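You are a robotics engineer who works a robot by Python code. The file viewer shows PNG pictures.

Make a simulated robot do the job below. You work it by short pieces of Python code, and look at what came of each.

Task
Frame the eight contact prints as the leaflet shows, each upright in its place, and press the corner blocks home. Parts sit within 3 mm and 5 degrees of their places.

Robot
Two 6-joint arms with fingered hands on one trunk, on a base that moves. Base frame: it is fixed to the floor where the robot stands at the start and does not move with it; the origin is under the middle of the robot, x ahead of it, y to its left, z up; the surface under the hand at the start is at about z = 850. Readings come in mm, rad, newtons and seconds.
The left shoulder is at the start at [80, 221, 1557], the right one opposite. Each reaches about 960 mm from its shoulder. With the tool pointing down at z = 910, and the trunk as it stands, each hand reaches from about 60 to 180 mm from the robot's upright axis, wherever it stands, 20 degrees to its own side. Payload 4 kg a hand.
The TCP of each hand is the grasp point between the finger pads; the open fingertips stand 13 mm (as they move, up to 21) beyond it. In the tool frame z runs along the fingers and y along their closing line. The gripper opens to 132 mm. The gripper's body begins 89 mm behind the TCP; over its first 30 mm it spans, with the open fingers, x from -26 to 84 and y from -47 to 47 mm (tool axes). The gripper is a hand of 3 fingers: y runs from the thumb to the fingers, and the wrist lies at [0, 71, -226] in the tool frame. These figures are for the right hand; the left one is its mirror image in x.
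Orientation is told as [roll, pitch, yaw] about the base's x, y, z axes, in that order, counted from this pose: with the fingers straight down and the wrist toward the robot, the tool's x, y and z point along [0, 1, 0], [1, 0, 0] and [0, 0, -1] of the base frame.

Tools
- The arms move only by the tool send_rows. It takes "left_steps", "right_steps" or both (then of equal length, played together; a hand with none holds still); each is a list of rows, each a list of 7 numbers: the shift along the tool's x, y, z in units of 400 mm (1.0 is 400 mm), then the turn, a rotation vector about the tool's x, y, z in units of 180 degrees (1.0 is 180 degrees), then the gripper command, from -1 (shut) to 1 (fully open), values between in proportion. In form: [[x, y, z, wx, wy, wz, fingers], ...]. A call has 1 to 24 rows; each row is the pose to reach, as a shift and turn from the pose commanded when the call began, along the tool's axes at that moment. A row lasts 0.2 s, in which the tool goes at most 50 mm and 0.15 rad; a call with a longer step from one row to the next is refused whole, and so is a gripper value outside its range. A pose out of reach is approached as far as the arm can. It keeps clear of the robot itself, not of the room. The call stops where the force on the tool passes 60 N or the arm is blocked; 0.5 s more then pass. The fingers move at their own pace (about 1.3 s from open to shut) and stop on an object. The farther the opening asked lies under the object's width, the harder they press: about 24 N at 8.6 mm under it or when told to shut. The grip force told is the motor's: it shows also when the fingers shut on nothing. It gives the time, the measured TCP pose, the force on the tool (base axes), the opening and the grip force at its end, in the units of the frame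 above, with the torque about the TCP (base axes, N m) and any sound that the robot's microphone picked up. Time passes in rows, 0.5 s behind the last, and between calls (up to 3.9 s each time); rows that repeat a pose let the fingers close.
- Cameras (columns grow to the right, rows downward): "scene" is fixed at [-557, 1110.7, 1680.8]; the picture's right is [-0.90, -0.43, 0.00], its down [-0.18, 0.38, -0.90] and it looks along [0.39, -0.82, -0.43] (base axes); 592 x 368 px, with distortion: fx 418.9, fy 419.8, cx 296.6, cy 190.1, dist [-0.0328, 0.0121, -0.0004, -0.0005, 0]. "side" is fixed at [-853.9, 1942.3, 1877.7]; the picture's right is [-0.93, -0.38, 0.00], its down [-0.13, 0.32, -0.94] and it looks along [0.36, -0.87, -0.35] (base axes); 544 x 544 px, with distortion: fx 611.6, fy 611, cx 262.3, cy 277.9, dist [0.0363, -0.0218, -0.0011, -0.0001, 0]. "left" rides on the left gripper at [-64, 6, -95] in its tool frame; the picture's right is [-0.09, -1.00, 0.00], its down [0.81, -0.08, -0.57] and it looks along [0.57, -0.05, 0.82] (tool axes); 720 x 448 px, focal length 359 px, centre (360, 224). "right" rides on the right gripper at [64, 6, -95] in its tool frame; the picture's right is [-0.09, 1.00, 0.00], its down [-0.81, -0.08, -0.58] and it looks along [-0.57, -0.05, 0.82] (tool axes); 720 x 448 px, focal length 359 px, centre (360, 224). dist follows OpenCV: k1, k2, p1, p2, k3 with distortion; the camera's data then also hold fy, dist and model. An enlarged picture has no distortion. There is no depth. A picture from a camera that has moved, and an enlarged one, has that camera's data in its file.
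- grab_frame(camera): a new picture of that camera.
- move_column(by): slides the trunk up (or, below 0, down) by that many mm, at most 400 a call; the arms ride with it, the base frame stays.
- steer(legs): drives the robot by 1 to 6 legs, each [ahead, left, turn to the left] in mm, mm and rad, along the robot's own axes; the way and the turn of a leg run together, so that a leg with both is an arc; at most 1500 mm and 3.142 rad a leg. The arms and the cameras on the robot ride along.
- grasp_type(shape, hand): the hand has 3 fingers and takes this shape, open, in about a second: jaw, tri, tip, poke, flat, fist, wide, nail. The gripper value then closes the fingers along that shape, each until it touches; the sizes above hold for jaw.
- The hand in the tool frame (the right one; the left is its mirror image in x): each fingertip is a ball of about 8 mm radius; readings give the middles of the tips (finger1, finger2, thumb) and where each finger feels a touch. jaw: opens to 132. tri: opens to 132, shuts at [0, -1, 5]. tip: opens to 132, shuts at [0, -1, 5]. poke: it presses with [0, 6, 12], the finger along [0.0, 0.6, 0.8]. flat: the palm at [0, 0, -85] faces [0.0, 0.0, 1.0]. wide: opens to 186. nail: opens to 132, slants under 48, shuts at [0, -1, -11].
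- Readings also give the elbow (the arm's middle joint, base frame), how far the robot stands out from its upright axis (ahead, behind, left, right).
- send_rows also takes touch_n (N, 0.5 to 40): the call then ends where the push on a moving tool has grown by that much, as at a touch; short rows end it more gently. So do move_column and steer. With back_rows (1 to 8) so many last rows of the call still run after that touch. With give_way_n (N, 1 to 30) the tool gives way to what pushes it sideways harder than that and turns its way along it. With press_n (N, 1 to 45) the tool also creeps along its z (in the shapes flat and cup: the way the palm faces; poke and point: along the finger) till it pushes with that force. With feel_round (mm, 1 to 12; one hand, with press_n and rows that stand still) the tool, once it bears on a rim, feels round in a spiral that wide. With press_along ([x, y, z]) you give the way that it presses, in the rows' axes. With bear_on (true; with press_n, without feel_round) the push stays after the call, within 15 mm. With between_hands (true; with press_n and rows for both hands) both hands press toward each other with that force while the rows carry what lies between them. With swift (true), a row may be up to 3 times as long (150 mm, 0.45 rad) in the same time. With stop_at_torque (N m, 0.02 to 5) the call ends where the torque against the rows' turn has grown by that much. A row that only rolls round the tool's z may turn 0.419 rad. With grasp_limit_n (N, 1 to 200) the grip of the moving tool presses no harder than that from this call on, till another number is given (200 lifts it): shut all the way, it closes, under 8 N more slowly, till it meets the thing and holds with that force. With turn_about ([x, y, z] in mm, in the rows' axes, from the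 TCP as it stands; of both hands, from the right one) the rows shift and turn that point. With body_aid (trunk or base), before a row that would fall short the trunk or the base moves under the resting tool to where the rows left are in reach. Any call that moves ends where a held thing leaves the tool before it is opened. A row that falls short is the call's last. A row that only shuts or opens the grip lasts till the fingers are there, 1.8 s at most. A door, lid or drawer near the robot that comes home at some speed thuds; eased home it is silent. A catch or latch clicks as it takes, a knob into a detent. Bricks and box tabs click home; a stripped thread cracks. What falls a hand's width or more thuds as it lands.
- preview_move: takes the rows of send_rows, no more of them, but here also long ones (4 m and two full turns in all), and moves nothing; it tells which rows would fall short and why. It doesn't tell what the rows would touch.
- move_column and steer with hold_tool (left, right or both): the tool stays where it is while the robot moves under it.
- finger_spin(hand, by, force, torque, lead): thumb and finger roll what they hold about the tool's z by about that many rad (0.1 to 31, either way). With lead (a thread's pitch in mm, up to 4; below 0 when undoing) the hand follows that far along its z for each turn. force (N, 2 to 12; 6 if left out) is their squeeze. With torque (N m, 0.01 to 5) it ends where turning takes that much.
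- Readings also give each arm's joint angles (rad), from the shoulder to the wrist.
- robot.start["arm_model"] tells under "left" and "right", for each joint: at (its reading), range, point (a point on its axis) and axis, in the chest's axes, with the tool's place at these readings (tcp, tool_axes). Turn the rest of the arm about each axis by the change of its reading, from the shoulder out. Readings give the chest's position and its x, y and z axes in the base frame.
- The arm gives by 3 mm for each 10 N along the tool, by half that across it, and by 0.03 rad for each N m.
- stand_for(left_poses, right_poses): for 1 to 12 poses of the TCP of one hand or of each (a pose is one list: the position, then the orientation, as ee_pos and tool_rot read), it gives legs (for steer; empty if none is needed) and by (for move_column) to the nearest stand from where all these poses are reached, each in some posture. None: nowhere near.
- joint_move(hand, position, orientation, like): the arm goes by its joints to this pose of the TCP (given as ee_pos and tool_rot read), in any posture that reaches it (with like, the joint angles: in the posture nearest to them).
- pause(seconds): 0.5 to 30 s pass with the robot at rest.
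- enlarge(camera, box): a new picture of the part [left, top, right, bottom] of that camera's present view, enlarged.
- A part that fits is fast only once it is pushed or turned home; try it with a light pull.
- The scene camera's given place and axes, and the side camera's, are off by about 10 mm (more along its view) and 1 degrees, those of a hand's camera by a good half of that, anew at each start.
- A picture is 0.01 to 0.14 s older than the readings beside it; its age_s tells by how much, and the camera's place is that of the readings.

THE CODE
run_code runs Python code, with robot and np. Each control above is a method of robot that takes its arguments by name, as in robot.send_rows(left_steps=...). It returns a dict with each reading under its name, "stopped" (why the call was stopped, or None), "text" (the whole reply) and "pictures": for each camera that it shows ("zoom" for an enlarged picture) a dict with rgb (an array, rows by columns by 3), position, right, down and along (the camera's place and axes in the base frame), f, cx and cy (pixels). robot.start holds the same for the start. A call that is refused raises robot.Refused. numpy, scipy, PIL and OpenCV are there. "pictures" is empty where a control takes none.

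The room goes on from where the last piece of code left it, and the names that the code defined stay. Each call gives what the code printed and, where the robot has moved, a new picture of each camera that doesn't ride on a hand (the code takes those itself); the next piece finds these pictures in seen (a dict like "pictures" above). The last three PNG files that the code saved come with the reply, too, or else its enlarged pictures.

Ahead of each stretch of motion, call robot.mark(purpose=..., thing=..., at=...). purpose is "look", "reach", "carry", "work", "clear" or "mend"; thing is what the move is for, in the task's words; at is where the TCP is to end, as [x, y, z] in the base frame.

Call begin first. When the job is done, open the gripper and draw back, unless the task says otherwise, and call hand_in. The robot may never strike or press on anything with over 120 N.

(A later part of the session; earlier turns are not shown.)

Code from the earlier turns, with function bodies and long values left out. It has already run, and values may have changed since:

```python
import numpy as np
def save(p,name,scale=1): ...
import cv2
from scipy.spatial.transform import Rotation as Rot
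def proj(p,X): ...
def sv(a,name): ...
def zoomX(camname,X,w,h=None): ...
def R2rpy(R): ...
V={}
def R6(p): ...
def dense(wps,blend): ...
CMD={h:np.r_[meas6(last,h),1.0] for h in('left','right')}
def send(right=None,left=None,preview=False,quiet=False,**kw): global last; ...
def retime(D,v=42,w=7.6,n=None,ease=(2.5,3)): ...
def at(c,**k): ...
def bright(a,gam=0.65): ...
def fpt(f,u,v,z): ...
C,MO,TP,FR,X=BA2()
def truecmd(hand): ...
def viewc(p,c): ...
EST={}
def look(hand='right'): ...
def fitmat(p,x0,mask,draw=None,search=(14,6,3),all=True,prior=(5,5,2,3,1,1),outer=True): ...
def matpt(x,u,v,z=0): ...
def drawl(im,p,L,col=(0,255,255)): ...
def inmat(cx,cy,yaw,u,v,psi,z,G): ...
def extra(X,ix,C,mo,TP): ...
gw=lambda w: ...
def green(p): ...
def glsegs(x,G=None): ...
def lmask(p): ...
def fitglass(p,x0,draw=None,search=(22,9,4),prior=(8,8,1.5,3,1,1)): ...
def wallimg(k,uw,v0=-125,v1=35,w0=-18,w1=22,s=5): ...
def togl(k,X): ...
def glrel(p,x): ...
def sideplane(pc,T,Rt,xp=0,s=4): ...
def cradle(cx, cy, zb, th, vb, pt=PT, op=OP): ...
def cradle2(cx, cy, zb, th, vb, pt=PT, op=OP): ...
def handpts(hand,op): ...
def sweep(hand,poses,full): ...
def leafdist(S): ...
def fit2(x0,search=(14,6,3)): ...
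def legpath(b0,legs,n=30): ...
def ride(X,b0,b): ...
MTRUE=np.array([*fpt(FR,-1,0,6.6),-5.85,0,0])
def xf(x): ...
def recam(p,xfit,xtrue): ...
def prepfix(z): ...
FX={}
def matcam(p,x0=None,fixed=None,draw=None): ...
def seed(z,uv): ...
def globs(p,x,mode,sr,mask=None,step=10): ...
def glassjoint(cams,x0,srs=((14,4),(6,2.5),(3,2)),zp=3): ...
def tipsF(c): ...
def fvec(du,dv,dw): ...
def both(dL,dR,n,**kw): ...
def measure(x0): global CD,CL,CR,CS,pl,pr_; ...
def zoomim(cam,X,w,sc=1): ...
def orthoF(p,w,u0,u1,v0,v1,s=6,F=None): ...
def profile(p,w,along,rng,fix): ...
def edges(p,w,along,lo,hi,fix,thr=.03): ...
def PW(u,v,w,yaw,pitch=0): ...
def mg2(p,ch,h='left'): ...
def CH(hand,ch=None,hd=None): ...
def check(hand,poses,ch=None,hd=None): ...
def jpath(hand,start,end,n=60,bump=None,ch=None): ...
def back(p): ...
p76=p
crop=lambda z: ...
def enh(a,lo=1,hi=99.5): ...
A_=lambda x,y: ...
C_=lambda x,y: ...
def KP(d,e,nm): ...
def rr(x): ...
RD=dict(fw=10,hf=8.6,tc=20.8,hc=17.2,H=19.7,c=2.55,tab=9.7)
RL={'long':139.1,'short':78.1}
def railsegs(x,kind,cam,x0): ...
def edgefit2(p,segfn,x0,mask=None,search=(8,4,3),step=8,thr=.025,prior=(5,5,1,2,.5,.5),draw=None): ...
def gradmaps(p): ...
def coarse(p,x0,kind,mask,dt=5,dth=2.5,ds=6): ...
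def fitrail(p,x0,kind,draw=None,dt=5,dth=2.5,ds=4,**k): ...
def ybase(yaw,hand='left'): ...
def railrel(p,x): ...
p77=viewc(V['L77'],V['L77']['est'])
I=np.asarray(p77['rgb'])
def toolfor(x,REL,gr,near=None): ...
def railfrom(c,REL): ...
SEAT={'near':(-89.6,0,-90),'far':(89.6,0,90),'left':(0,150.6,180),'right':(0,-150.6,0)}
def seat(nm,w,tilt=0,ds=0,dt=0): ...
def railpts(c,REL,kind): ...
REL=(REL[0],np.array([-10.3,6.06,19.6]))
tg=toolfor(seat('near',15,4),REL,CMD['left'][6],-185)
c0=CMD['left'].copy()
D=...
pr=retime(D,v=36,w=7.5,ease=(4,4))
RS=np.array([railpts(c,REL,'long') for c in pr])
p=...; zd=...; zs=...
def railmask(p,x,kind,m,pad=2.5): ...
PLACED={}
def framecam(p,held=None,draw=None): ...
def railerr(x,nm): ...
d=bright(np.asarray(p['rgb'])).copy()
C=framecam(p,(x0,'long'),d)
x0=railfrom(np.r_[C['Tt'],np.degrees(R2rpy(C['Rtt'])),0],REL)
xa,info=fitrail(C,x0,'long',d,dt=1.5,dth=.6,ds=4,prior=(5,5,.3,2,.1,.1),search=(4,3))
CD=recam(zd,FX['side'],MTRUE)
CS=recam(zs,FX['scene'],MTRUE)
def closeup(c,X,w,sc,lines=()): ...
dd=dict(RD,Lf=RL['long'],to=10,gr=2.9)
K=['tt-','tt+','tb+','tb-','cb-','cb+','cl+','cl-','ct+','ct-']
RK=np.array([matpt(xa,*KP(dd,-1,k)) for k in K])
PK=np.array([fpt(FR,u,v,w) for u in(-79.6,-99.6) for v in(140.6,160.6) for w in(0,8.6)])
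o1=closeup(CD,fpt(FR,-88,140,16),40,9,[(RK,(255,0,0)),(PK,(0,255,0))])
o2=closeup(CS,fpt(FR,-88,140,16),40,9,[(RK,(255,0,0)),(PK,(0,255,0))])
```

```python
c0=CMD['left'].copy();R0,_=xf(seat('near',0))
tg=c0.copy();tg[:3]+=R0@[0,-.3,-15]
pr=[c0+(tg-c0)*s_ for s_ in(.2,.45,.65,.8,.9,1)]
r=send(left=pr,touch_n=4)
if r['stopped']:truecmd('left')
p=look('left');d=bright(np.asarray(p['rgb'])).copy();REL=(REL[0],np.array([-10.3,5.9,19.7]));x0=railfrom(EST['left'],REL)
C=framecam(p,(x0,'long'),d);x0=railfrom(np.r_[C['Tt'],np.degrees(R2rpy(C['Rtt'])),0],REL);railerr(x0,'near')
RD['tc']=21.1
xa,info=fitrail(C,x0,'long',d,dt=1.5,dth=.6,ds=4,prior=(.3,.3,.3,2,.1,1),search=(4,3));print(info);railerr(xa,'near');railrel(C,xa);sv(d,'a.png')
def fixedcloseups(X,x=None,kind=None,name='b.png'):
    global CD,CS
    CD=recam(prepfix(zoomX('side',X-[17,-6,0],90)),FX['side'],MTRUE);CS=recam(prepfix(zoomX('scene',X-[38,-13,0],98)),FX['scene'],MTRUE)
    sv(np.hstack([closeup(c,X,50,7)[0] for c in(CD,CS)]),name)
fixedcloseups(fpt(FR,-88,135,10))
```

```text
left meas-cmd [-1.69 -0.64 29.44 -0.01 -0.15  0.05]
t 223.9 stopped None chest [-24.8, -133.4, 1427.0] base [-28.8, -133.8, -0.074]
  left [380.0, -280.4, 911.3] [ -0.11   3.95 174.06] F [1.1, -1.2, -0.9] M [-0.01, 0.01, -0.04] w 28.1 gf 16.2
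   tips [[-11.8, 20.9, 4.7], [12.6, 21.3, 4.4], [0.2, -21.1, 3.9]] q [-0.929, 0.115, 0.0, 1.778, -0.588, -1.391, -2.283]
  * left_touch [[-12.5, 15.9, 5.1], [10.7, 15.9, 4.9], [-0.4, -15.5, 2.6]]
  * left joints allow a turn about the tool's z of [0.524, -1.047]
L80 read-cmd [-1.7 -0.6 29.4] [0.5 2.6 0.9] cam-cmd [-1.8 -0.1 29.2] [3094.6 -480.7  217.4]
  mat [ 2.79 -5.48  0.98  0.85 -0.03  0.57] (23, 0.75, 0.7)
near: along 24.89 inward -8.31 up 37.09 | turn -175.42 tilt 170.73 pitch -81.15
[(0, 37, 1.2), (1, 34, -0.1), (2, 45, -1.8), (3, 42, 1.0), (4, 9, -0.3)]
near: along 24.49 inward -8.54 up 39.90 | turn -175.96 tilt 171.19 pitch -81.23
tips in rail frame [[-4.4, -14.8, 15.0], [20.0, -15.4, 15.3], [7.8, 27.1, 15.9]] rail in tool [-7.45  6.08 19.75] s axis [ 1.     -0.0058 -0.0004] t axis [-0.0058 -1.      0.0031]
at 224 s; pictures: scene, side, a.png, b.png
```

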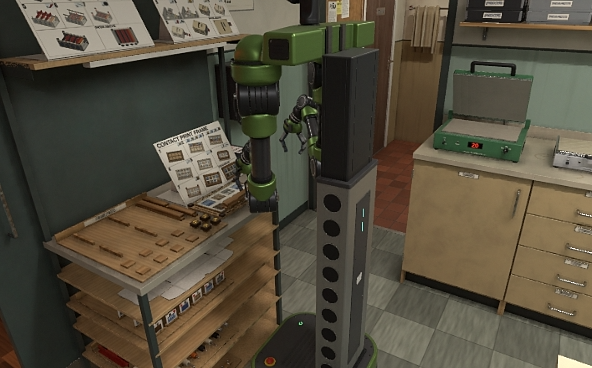

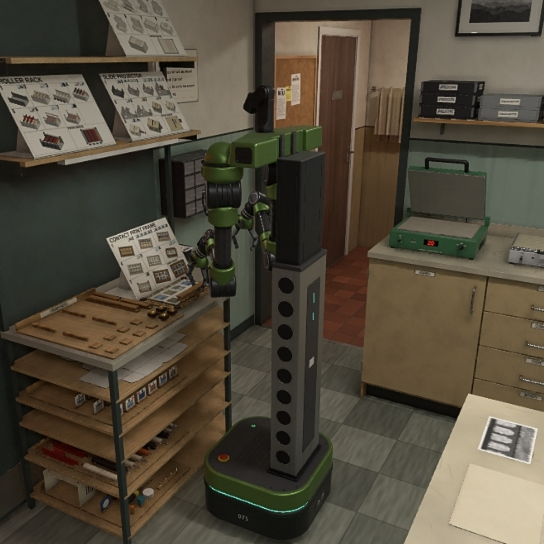

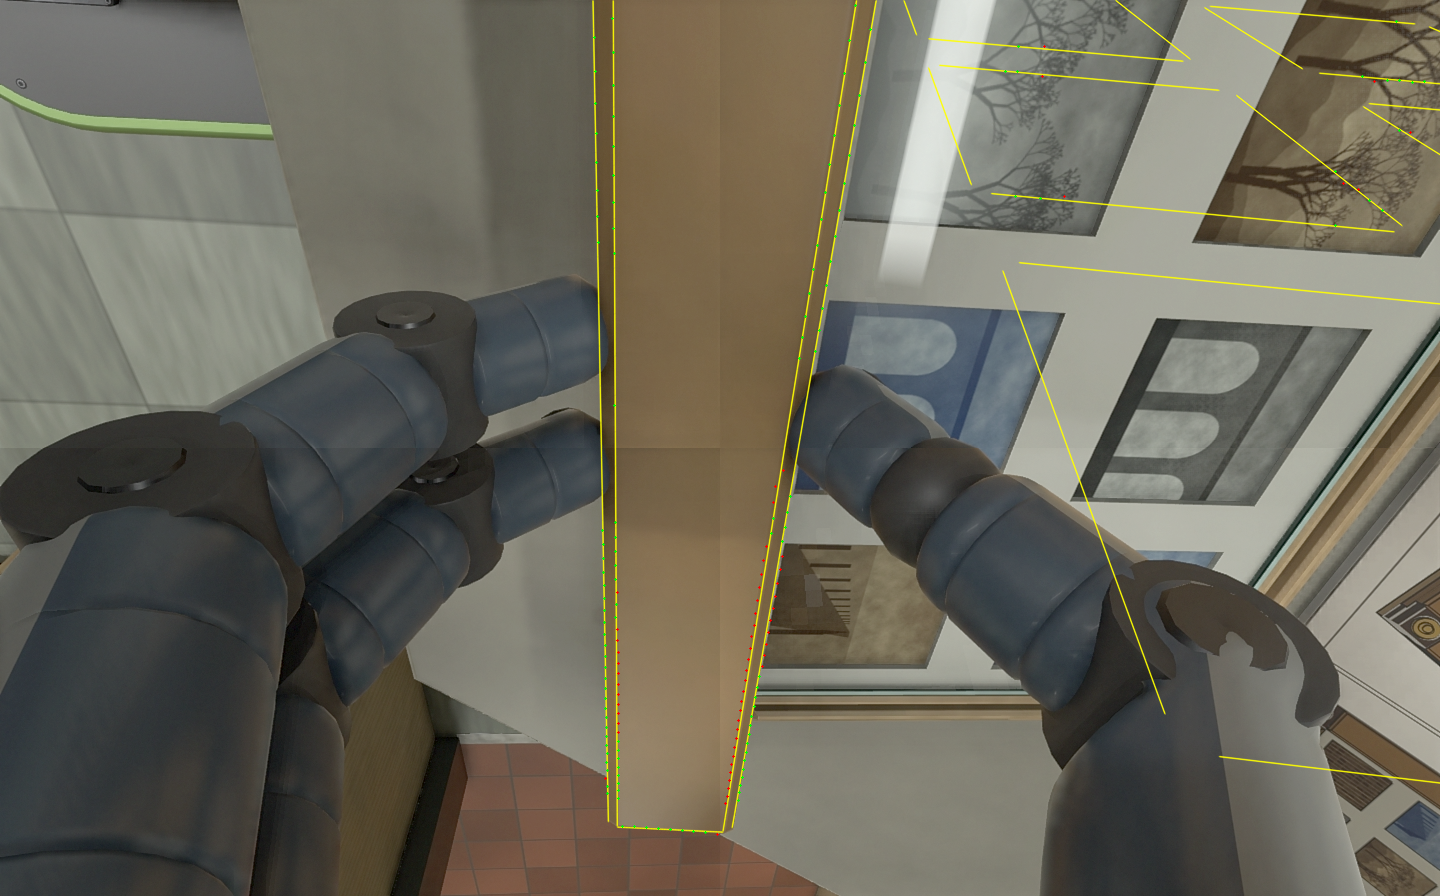

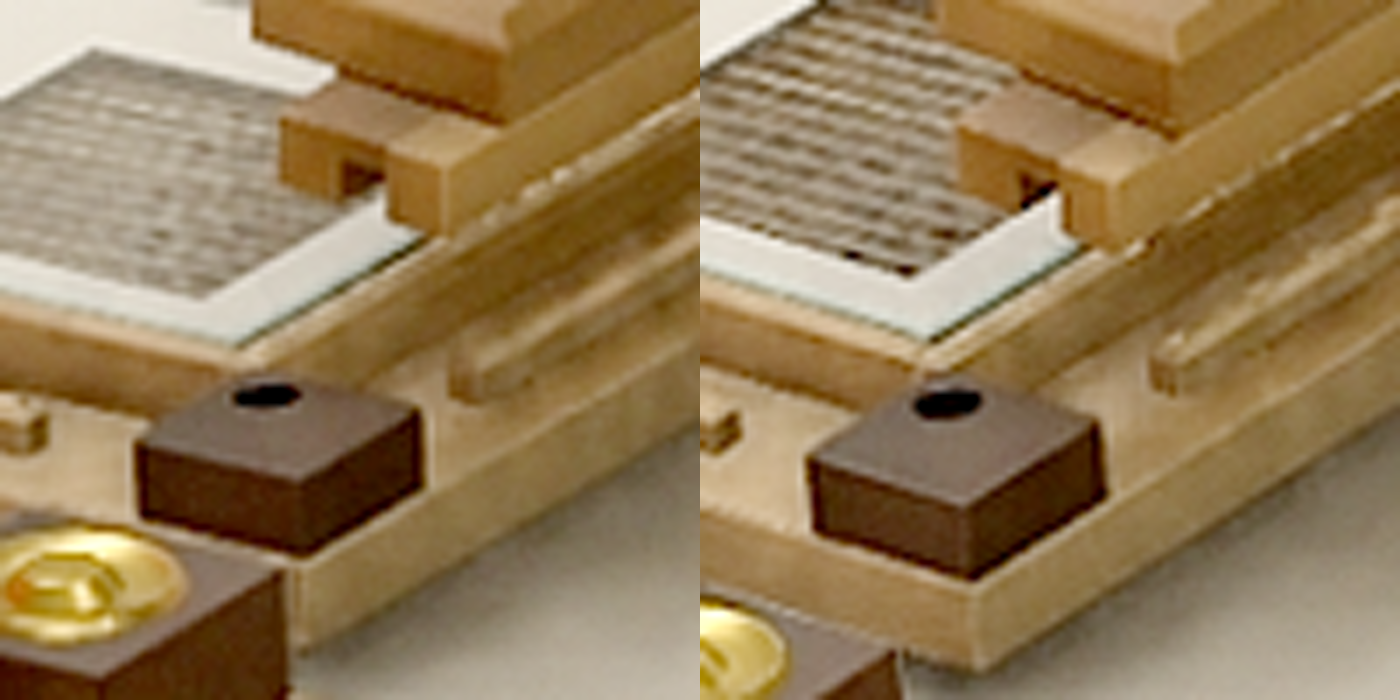

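```python
R0=np.array([[0,1,0],[1,0,0],[0,0,-1.]])
import types,dis,builtins
def gnames(co):
    s_={i.argval for i in dis.get_instructions(co) if i.opname=='LOAD_GLOBAL'}
    for c_ in co.co_consts:
        if isinstance(c_,types.CodeType):s_|=gnames(c_)
    return s_
used={}
for k_,f_ in list(globals().items()):
    if isinstance(f_,types.FunctionType) and f_.__globals__ is globals():
        for n_ in gnames(f_.__code__):
            if n_ in globals() and not callable(globals()[n_]) and not isinstance(globals()[n_],types.ModuleType):used.setdefault(n_,[]).append(k_)
print({k_:v_[:4] for k_,v_ in used.items()})
CMD['left'][2]+=30;truecmd('left')
def tcw(C):return np.r_[C['Tt'],np.degrees(R2rpy(C['Rtt'])),0]
p=look('left');d=bright(np.asarray(p['rgb'])).copy();x0=railfrom(EST['left'],REL)
C=framecam(p,(x0,'long'),d);x0=railfrom(tcw(C),REL);e0=railerr(x0,'near');sv(d,'a.png')
```

```text
{'robot': ['zoomX', 'mosaic', 'show', 'send'], 'R0': ['rpy2R', 'R2rpy'], 'JI': ['fk', 'ik', 'aik'], 'AM': ['fk', 'ik', 'aik'], 'ZM': ['aik', 'leaned', 'CH'], 'V': ['res', 'snap', 'BA', 'extra'], 'cams': ['res'], 'OBS': ['res', 'add', 'BA', 'BA2'], 'KN': ['res', 'BA', 'BA2'], 'names': ['res', 'rr'], 'CA': ['fixS', 'BA', 'BA2'], 'F': ['fr'], 'U': ['fr'], 'W_': ['fr'], 'last': ['snap', 'resync', 'look', 'put'], 'CMD': ['torows', 'send', 'resync', 'look'], 'LOG': ['send'], 'MN': ['toolfromcam', 'camfrom'], 'PRN': ['BA', 'BA2'], 'v': ['crop'], 'u': ['crop'], 'TIPU': ['extra'], 'TIPL': ['extra'], 'X': ['prc', 'BA2'], 'FP0': ['BA2'], 'FO': ['BA2'], 'FK_': ['BA2'], 'MO': ['view', 'viewc', 'toolray'], 'FR': ['pocketsegs', 'fitframe', 'go_cell', 'glassjoint'], 'PS': ['sqcorners', 'fitframe'], 'FMASK': ['fitheld', 'fitframe', 'fitplaced', 'see_print'], 'PLACED': ['fitframe', 'put', 'framecam'], 'EST':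 ['look', 'put', 'tocmd', 'matmove'], 'NS': ['look'], 'PRC': ['go_print', 'see_print', 'printimg'], 'NAME': ['go_print', 'go_cell', 'put'], 'EMPTY': ['see_cell', 'put'], 'dst': ['printimg'], 'MAT': ['matsegs', 'f_', 'seed'], 'ALLC': ['matsegs'], 'p': ['f_'], 'pts': ['f_'], 'GL': ['glsegs', 'globs'], 'GF': ['wallimg', 'togl'], 'P': ['wallimg'], 'pl': ['fit2', 'measure'], 'pr_': ['fit2', 'measure'], 'FX': ['matcam', 'measure', 'fixedcloseups'], 'MTRUE': ['matcam', 'seed', 'measure', 'framecam'], 'CL': ['measure'], 'CR': ['measure'], 'CD': ['measure', 'fixedcloseups'], 'CS': ['measure', 'fixedcloseups'], 'B2': ['back'], 'bb': ['back'], 'OB': ['rr'], 'RD': ['railsegs'], 'RL': ['railsegs', 'railpts', 'railmask'], 'SEAT': ['seat']}
truecmd [ 379.76 -279.45  911.56   -0.11    4.14 -185.98] was [ 381.69 -279.76  911.86   -0.1     4.11 -185.99] rms 0.27
L81 read-cmd [ 0.2 -0.9 -0.3] [0.5 3.2 0.8] cam-cmd [ 0.1 -0.4 -0.5] [-1.7  5.2  1.1]
  mat [0.46 0.27 0.08 0.11 0.22 0.11] (138, 0.09, 1.0)
near: along 0.57 inward -2.40 up 29.02 | turn -0.05 tilt 3.92 pitch -0.27
at 224 s; pictures: scene, side, a.png
```

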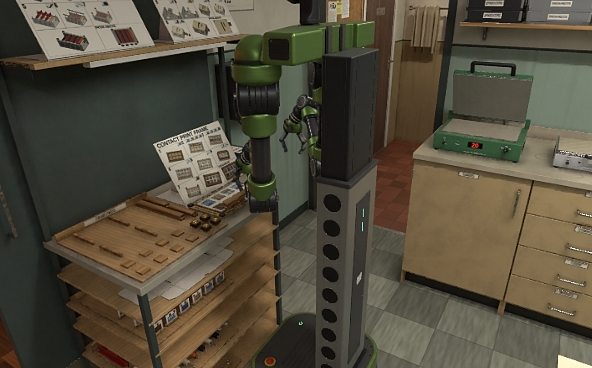

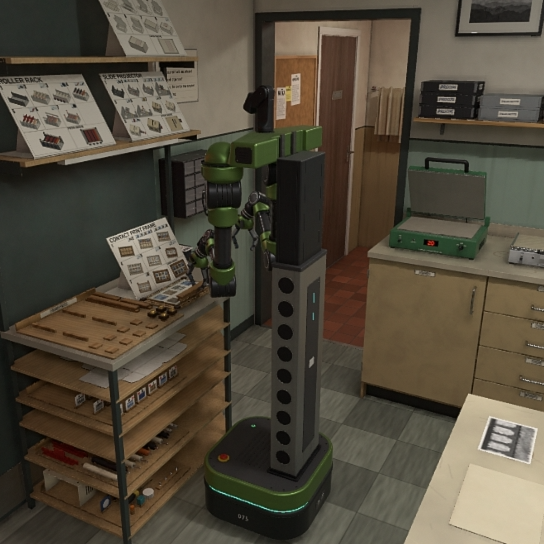

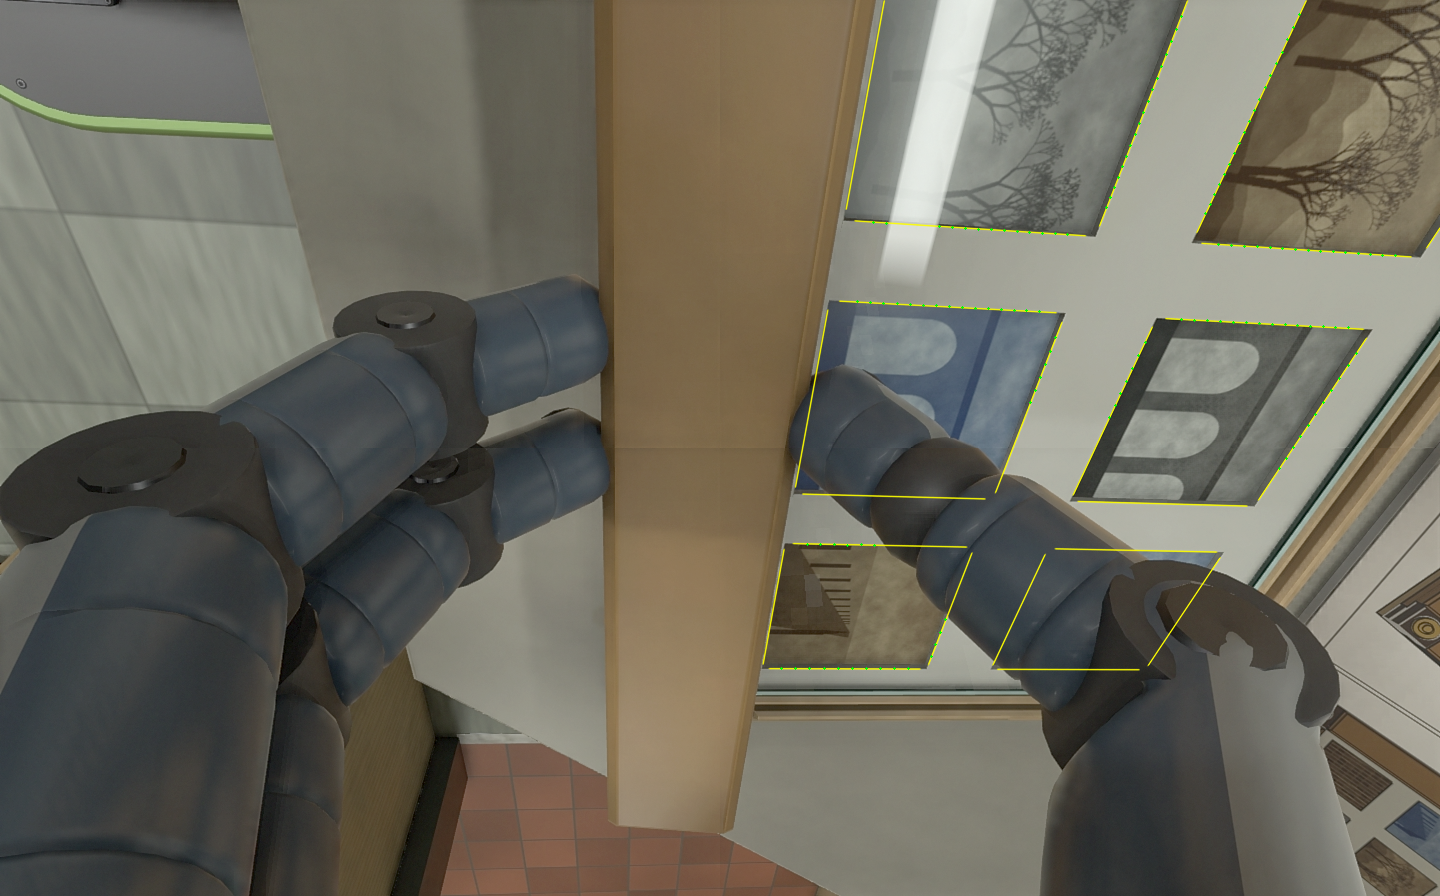

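```python
def rpy2R(r,_R=R0.copy()): return Rot.from_euler('xyz',r).as_matrix()@_R
def R2rpy(R,_R=R0.copy()): return Rot.from_matrix(R@_R.T).as_euler('xyz')
def railshift(nm,ds,dt,dw,dturn=0):
    c=CMD['left'].copy();c[:3]+=xf(seat(nm,0))[0]@[ds,dt,dw];c[5]+=dturn;return c
def goto(tg,prof,**kw):
    c=CMD['left'].copy();r=send(left=[c+(tg-c)*s_ for s_ in prof],**kw)
    if r['stopped'] or 'press_n' in kw:truecmd('left')
    return r
def seerail(nm,kind,fit=True):
    global p,C
    p=look('left');d=bright(np.asarray(p['rgb'])).copy()
    C=framecam(p,(railfrom(EST['left'],REL),kind),d);x0=railfrom(tcw(C),REL);e=railerr(x0,nm)
    if fit:
        x,info=fitrail(C,x0,kind,d,dt=1.5,dth=.6,ds=0,prior=(.02,2,.03,2,.1,1),search=(6,4,3));print('  fit',info);e=railerr(x,nm)
    sv(d,'a.png');return e
robot.mark(purpose="carry",thing="long rail",at=[382,-279.8,883])
r=goto(railshift('near',-.3,2.3,-16.5),(.25,.65,.92,1),quiet=True)
e=seerail('near','long')
if abs(e[0])<.8 and abs(e[1])<.8 and abs(e[3])<.25:
    r=goto(railshift('near',-e[0],-e[1],-e[2]+.3),(.3,.55,.75,.9,1),touch_n=4)
    e=seerail('near','long');fixedcloseups(fpt(FR,-88,135,10))
```

```text
left meas-cmd [ 1.42  0.79  0.74 -0.01 -0.36  0.1 ]
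L82 read-cmd [1.4 0.8 0.7] [0.8 6.2 1.8] cam-cmd [-0.5  2.1 -0.5] [-0.4  4.8  3.3]
  mat [0.21 1.13 0.05 0.19 0.2  0.14] (161, 0.11, 1.0)
near: along -0.92 inward 0.28 up 12.97 | turn -0.05 tilt 3.89 pitch -0.21
  fit [(0, 36, 1.5), (1, 33, -0.1), (2, 43, -2.2), (3, 41, 0.1), (4, 9, -0.2)]
near: along 1.12 inward 0.47 up 12.95 | turn -0.02 tilt 4.88 pitch -0.36
at 225 s; pictures: scene, side, a.png
```

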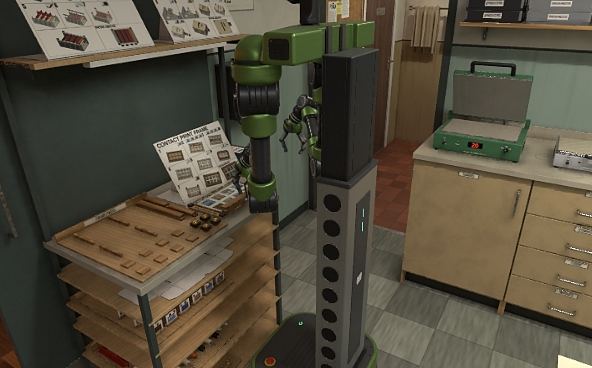

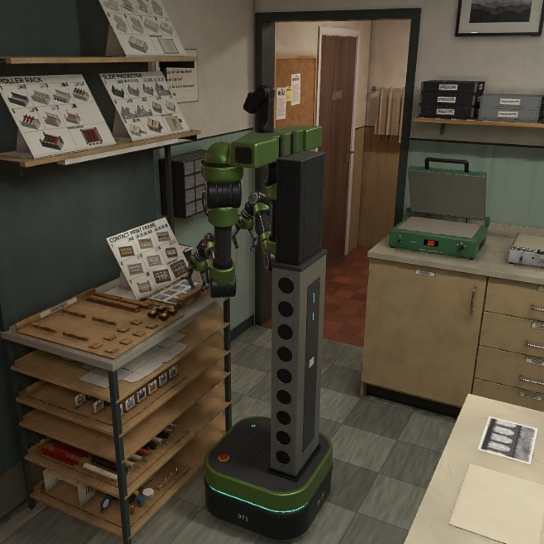

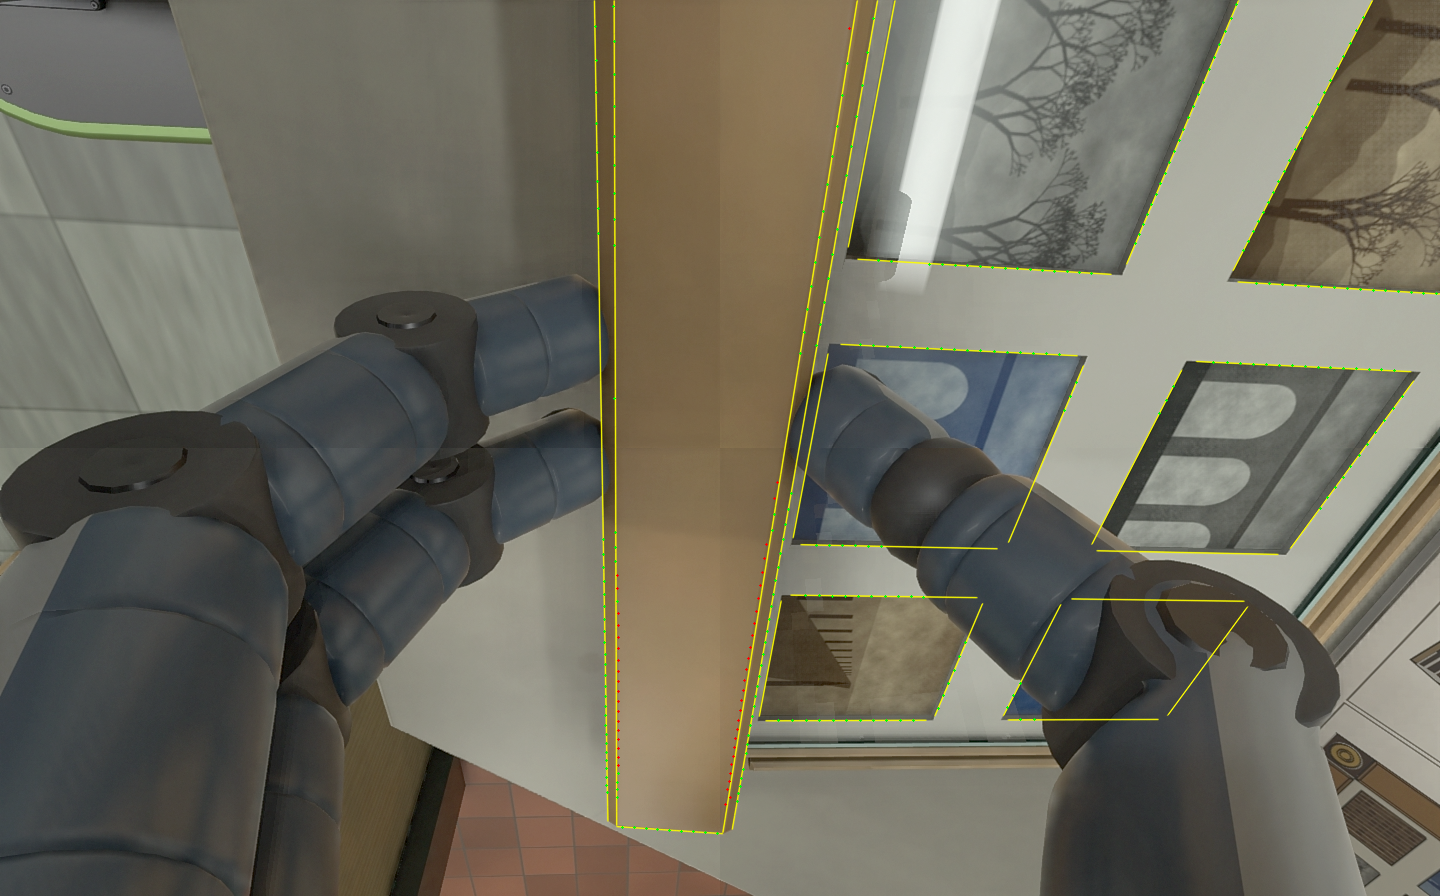

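```python
def fixedcams(X):
    global CD,CS
    CD=recam(prepfix(zoomX('side',X-[17,-6,0],90)),FX['side'],MTRUE);CS=recam(prepfix(zoomX('scene',X-[38,-13,0],98)),FX['scene'],MTRUE)
fixedcams(fpt(FR,-88,135,10))
xr=railfrom(tcw(C),REL);dd=dict(RD,Lf=RL['long'],to=10,gr=2.9)
RK=np.array([matpt(xr,*KP(dd,-1,k)) for k in K]);PK=np.array([fpt(FR,u_,v_,w_) for u_ in(-79.6,-99.6) for v_ in(140.6,160.6) for w_ in(0,8.6)])
o1=closeup(CD,fpt(FR,-88,140,14),30,13,[(RK,(255,0,0)),(PK,(0,255,0))]);o2=closeup(CS,fpt(FR,-88,140,14),30,13,[(RK,(255,0,0)),(PK,(0,255,0))])
sv(np.hstack([o1[0],o2[0]]),'b.png')
for c_ in(CD,CS):print(np.round(13*(proj(c_,[fpt(FR,-87,140,14),fpt(FR,-88,141,14),fpt(FR,-88,140,15)])-proj(c_,fpt(FR,-88,140,14))),1).tolist())
```

```text
[[-15.2, -3.5], [-11.0, 6.3], [-0.8, -17.2]]
[[-15.0, -4.5], [-12.5, 7.7], [-1.5, -17.1]]
at 225 s; pictures: b.png
```

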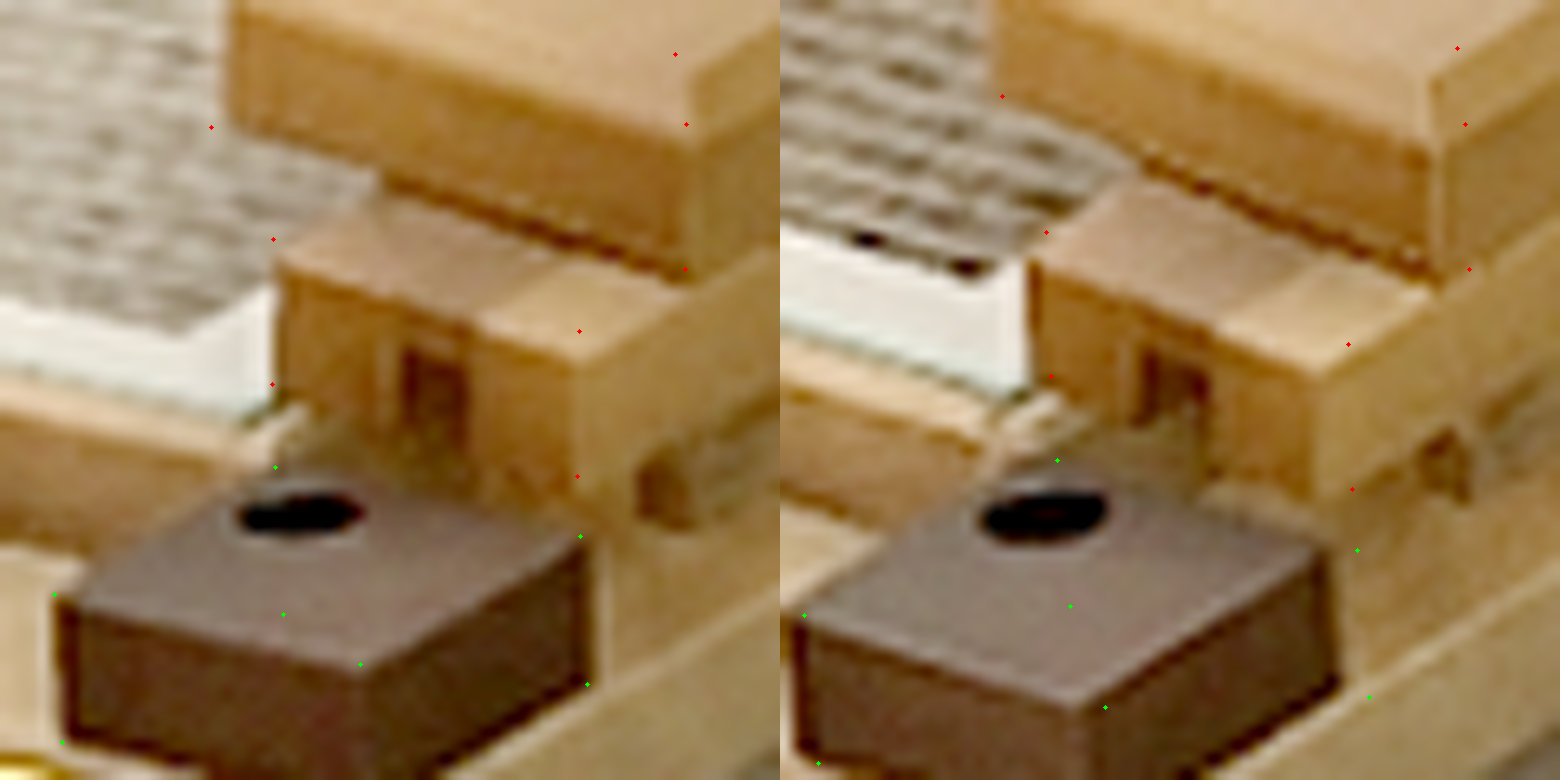

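```python
def seerail(nm,kind):
    global p,C,XR
    p=look('left');d=bright(np.asarray(p['rgb'])).copy()
    C=framecam(p,(railfrom(EST['left'],REL),kind),d);x0=railfrom(tcw(C),REL);e=railerr(x0,nm)
    Ra,ta=xf(x0)
    def mk(y):return np.r_[ta+Ra@[0,y[0],0],x0[3]+y[1],x0[4],x0[5]+y[2]]
    m=lmask(C);x1=coarse(C,x0,kind,m,1.5,.8,0);y0=[(x1[:3]-ta)@Ra[:,1],x1[3]-x0[3],0]
    y,info=edgefit2(C,lambda y:[s_ for s_ in railsegs(mk(y),kind,C,x0) if abs((s_[1]-s_[0])@Ra[:,0])>40],y0,m,search=(4,3),prior=(2,2,1),draw=d)
    XR=mk(y);print('  fit',info);e=railerr(XR,nm);sv(d,'a.png');return e
r=goto(railshift('near',.25,-.35,-12.6),(.25,.5,.7,.87,1),touch_n=4)
e=seerail('near','long');fixedcloseups(fpt(FR,-88,135,10))
```

```text
left meas-cmd [-0.51 -1.4   0.54 -0.01 -0.24  0.04]
t 226.5 stopped None chest [-24.9, -133.3, 1427.0] base [-28.8, -133.8, -0.074]
  left [381.2, -281.0, 883.0] [ -0.11   3.9  174.06] F [-0.5, -0.5, 0.6] M [-0.02, -0.02, -0.04] w 28.0 gf 15.9
   tips [[-11.8, 20.9, 4.7], [12.6, 21.3, 4.4], [0.2, -21.1, 3.9]] q [-0.925, 0.105, 0.0, 1.707, -0.597, -1.321, -2.241]
  * left_touch [[-11.7, 15.8, 4.9], [11.2, 16.2, 4.5], [0.0, -15.8, 4.0]]
  * left joints allow a turn about the tool's z of [0.524, -1.222]
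L83 read-cmd [-0.5 -1.4  0.5] [0.6 4.2 0.8] cam-cmd [0.  0.8 0.7] [-2.3  4.8  2.2]
  mat [-0.25  0.64  0.81  0.22  0.27  0.12] (190, 0.23, 1.0)
near: along 0.47 inward -0.08 up 0.08 | turn -0.13 tilt 3.93 pitch -0.33
  fit [(0, 36, 1.0), (1, 34, -0.4), (2, 43, -1.8), (3, 41, 0.6)]
near: along 0.47 inward -0.14 up 0.08 | turn -0.11 tilt 3.93 pitch 0.46
at 227 s; pictures: scene, side, a.png, b.png
```

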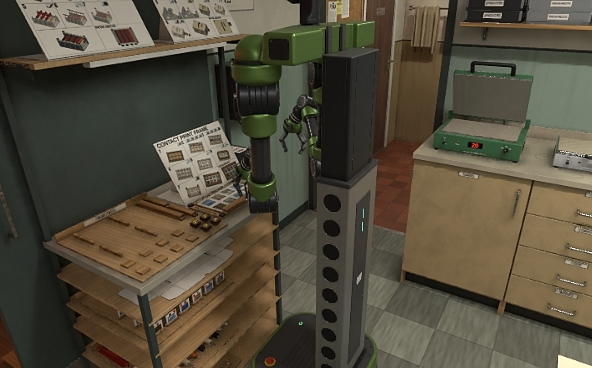

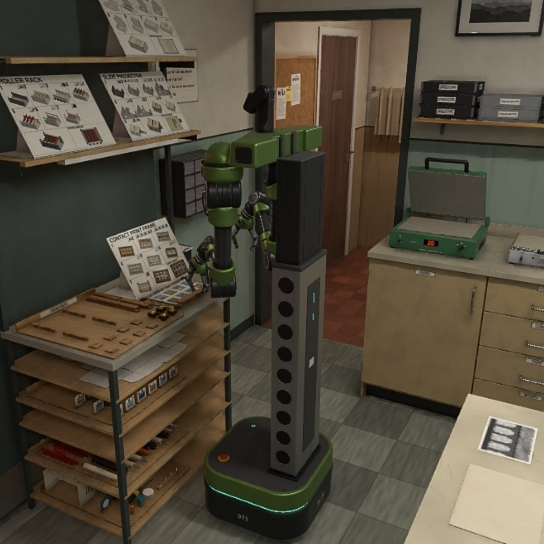

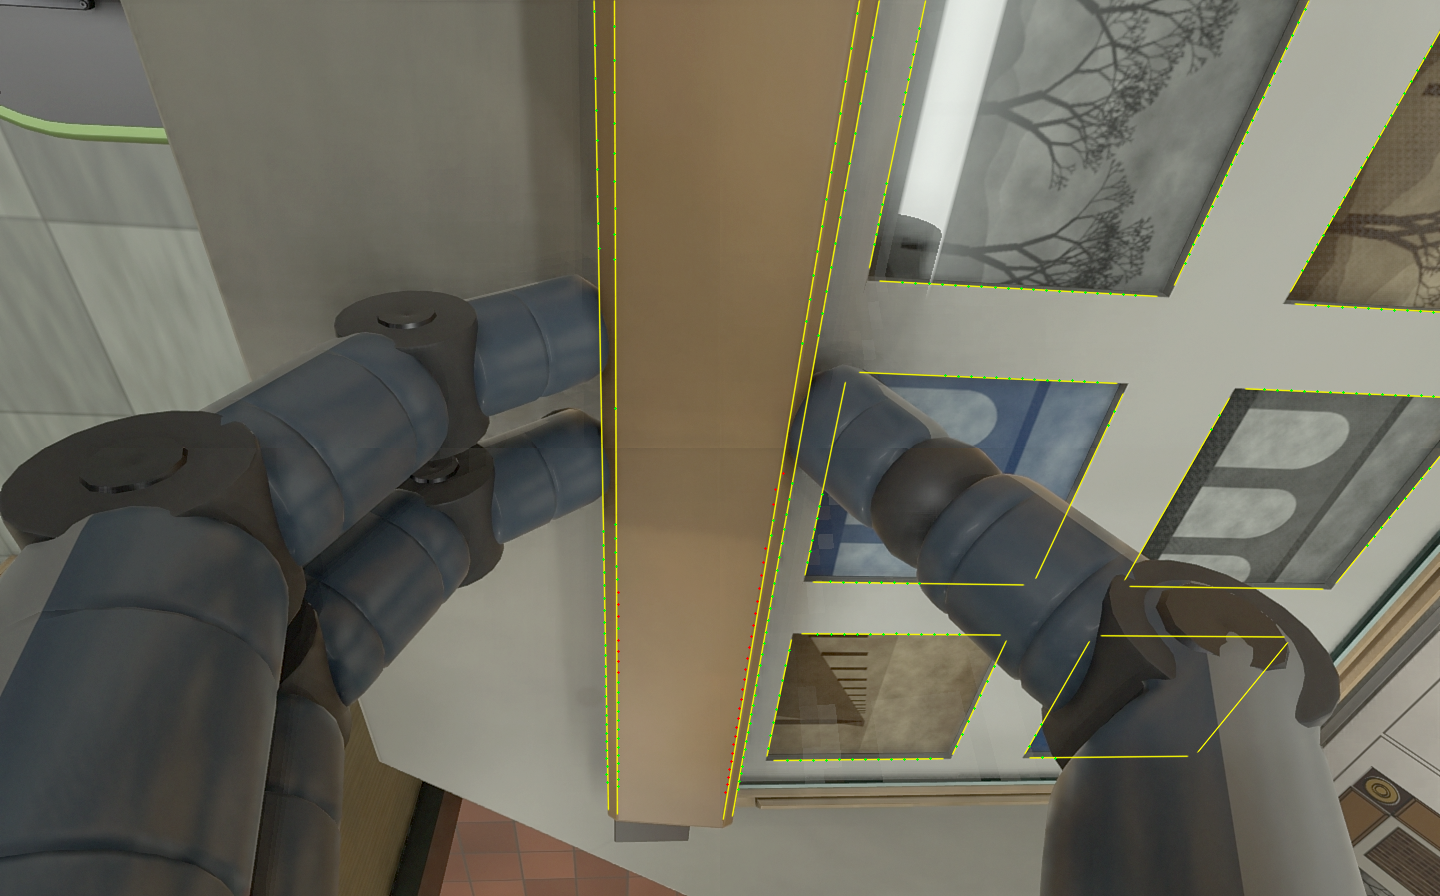

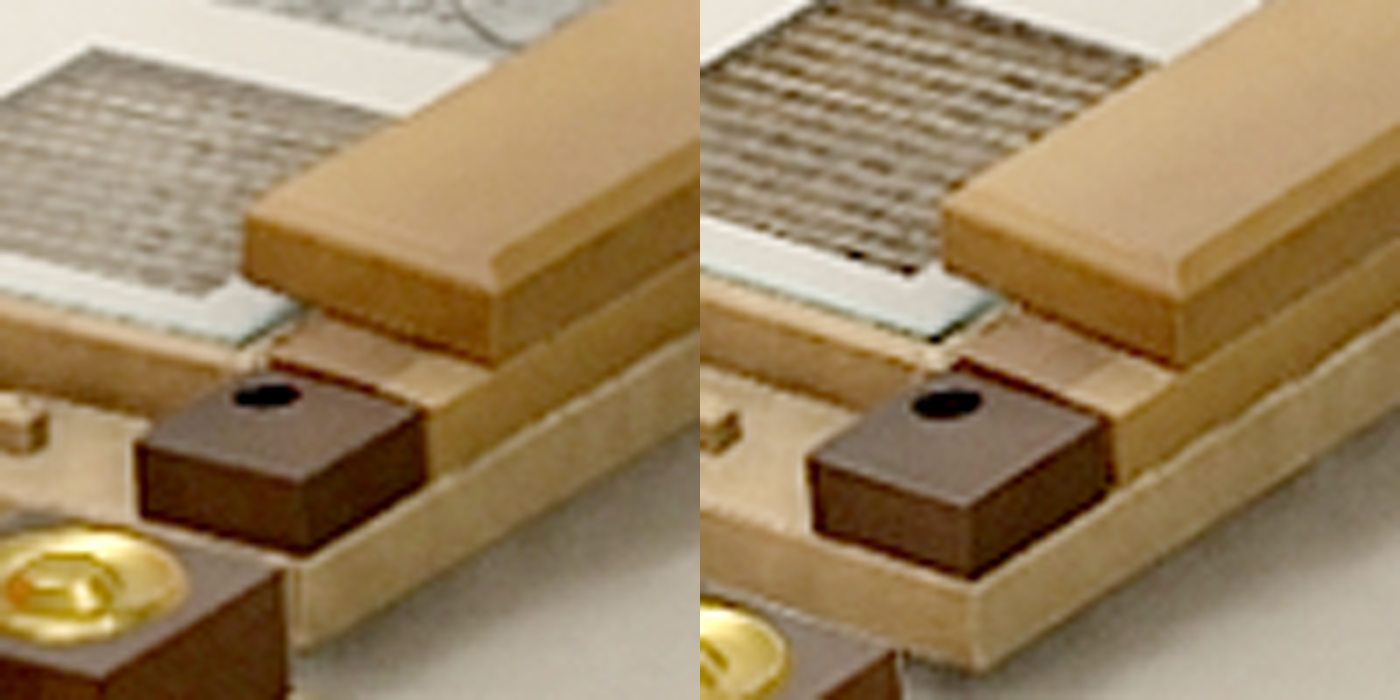

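```python
robot.mark(purpose="clear",thing="long rail",at=[382,-280,915])
c0=CMD['left'].copy()
r=send(left=[at(c0,g=gw(41))])
p=look('left');d=bright(np.asarray(p['rgb'])).copy();C=framecam(p,(seat('near',0),'long'),d)
def fitseated(C,nm,kind,d,ds0=0):
    x0=seat(nm,0);Ra,ta=xf(x0);m=lmask(C)
    x1=coarse(C,x0,kind,m,2,.8,2.5);o=(x1[:3]-ta)@Ra
    mk=lambda y:np.r_[ta+Ra@[y[0],y[1],y[2]],x0[3]+y[3],0,y[4]]
    y,info=edgefit2(C,lambda y:railsegs(mk(y),kind,C,x0),[o[0],o[1],0,x1[3]-x0[3],0],m,search=(4,3),prior=(5,5,5,2,2),draw=d);print('  free',info);railerr(mk(y),nm)
    y2,info=edgefit2(C,lambda y:railsegs(mk([y[0],y[1],0,y[2],0]),kind,C,x0),[o[0],o[1],x1[3]-x0[3]],m,search=(5,4),prior=(5,5,2));print('  flat',info)
    return railerr(mk([y2[0],y2[1],0,y2[2],0]),nm),mk([y2[0],y2[1],0,y2[2],0])
e,xs=fitseated(C,'near','long',d);sv(d,'a.png');fixedcloseups(fpt(FR,-88,135,10))
```

```text
left meas-cmd [ 0.49  0.8   0.04 -0.01 -0.24  0.04]
t 227.7 stopped None chest [-25.2, -133.3, 1427.0] base [-28.8, -133.8, -0.074]
  left [382.2, -278.8, 882.5] [ -0.11   3.9  174.06] F [-0.9, -0.6, 2.3] M [-0.02, -0.05, 0.0] w 41.9 gf 0.0
   tips [[-12.3, 28.2, 4.5], [12.2, 28.8, 5.1], [0.1, -31.1, 4.2]] q [-0.925, 0.103, 0.0, 1.709, -0.597, -1.319, -2.241]
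  * left_mean force [-0.33, -0.35, 1.6]
  * left_touch [None, None, [1.5, -34.1, 13.7]]
  * right_mean force [-0.05, 0.04, -0.03]
  * left joints allow a turn about the tool's z of [0.524, -1.222]
L84 read-cmd [0.5 0.8 0. ] [0.6 4.2 0.8] cam-cmd [-0.1  1.9  0.6] [-0.7  3.   1.8]
  mat [0.32 1.2  0.63 0.19 0.32 0.13] (199, 0.21, 1.0)
  free [(0, 49, 0.4), (1, 49, -0.2), (2, 49, -1.3), (3, 49, 0.8), (4, 9, 0.0)]
near: along 2.53 inward -0.83 up -1.34 | turn -0.11 tilt -0.00 pitch 0.12
  flat [(0, 48, 1.0), (1, 48, 0.7), (2, 47, -2.7), (3, 48, -1.0), (4, 9, 0.1)]
near: along -0.55 inward -0.86 up 0.00 | turn -0.15 tilt 0.00 pitch 0.00
at 228 s; pictures: scene, side, a.png, b.png
```

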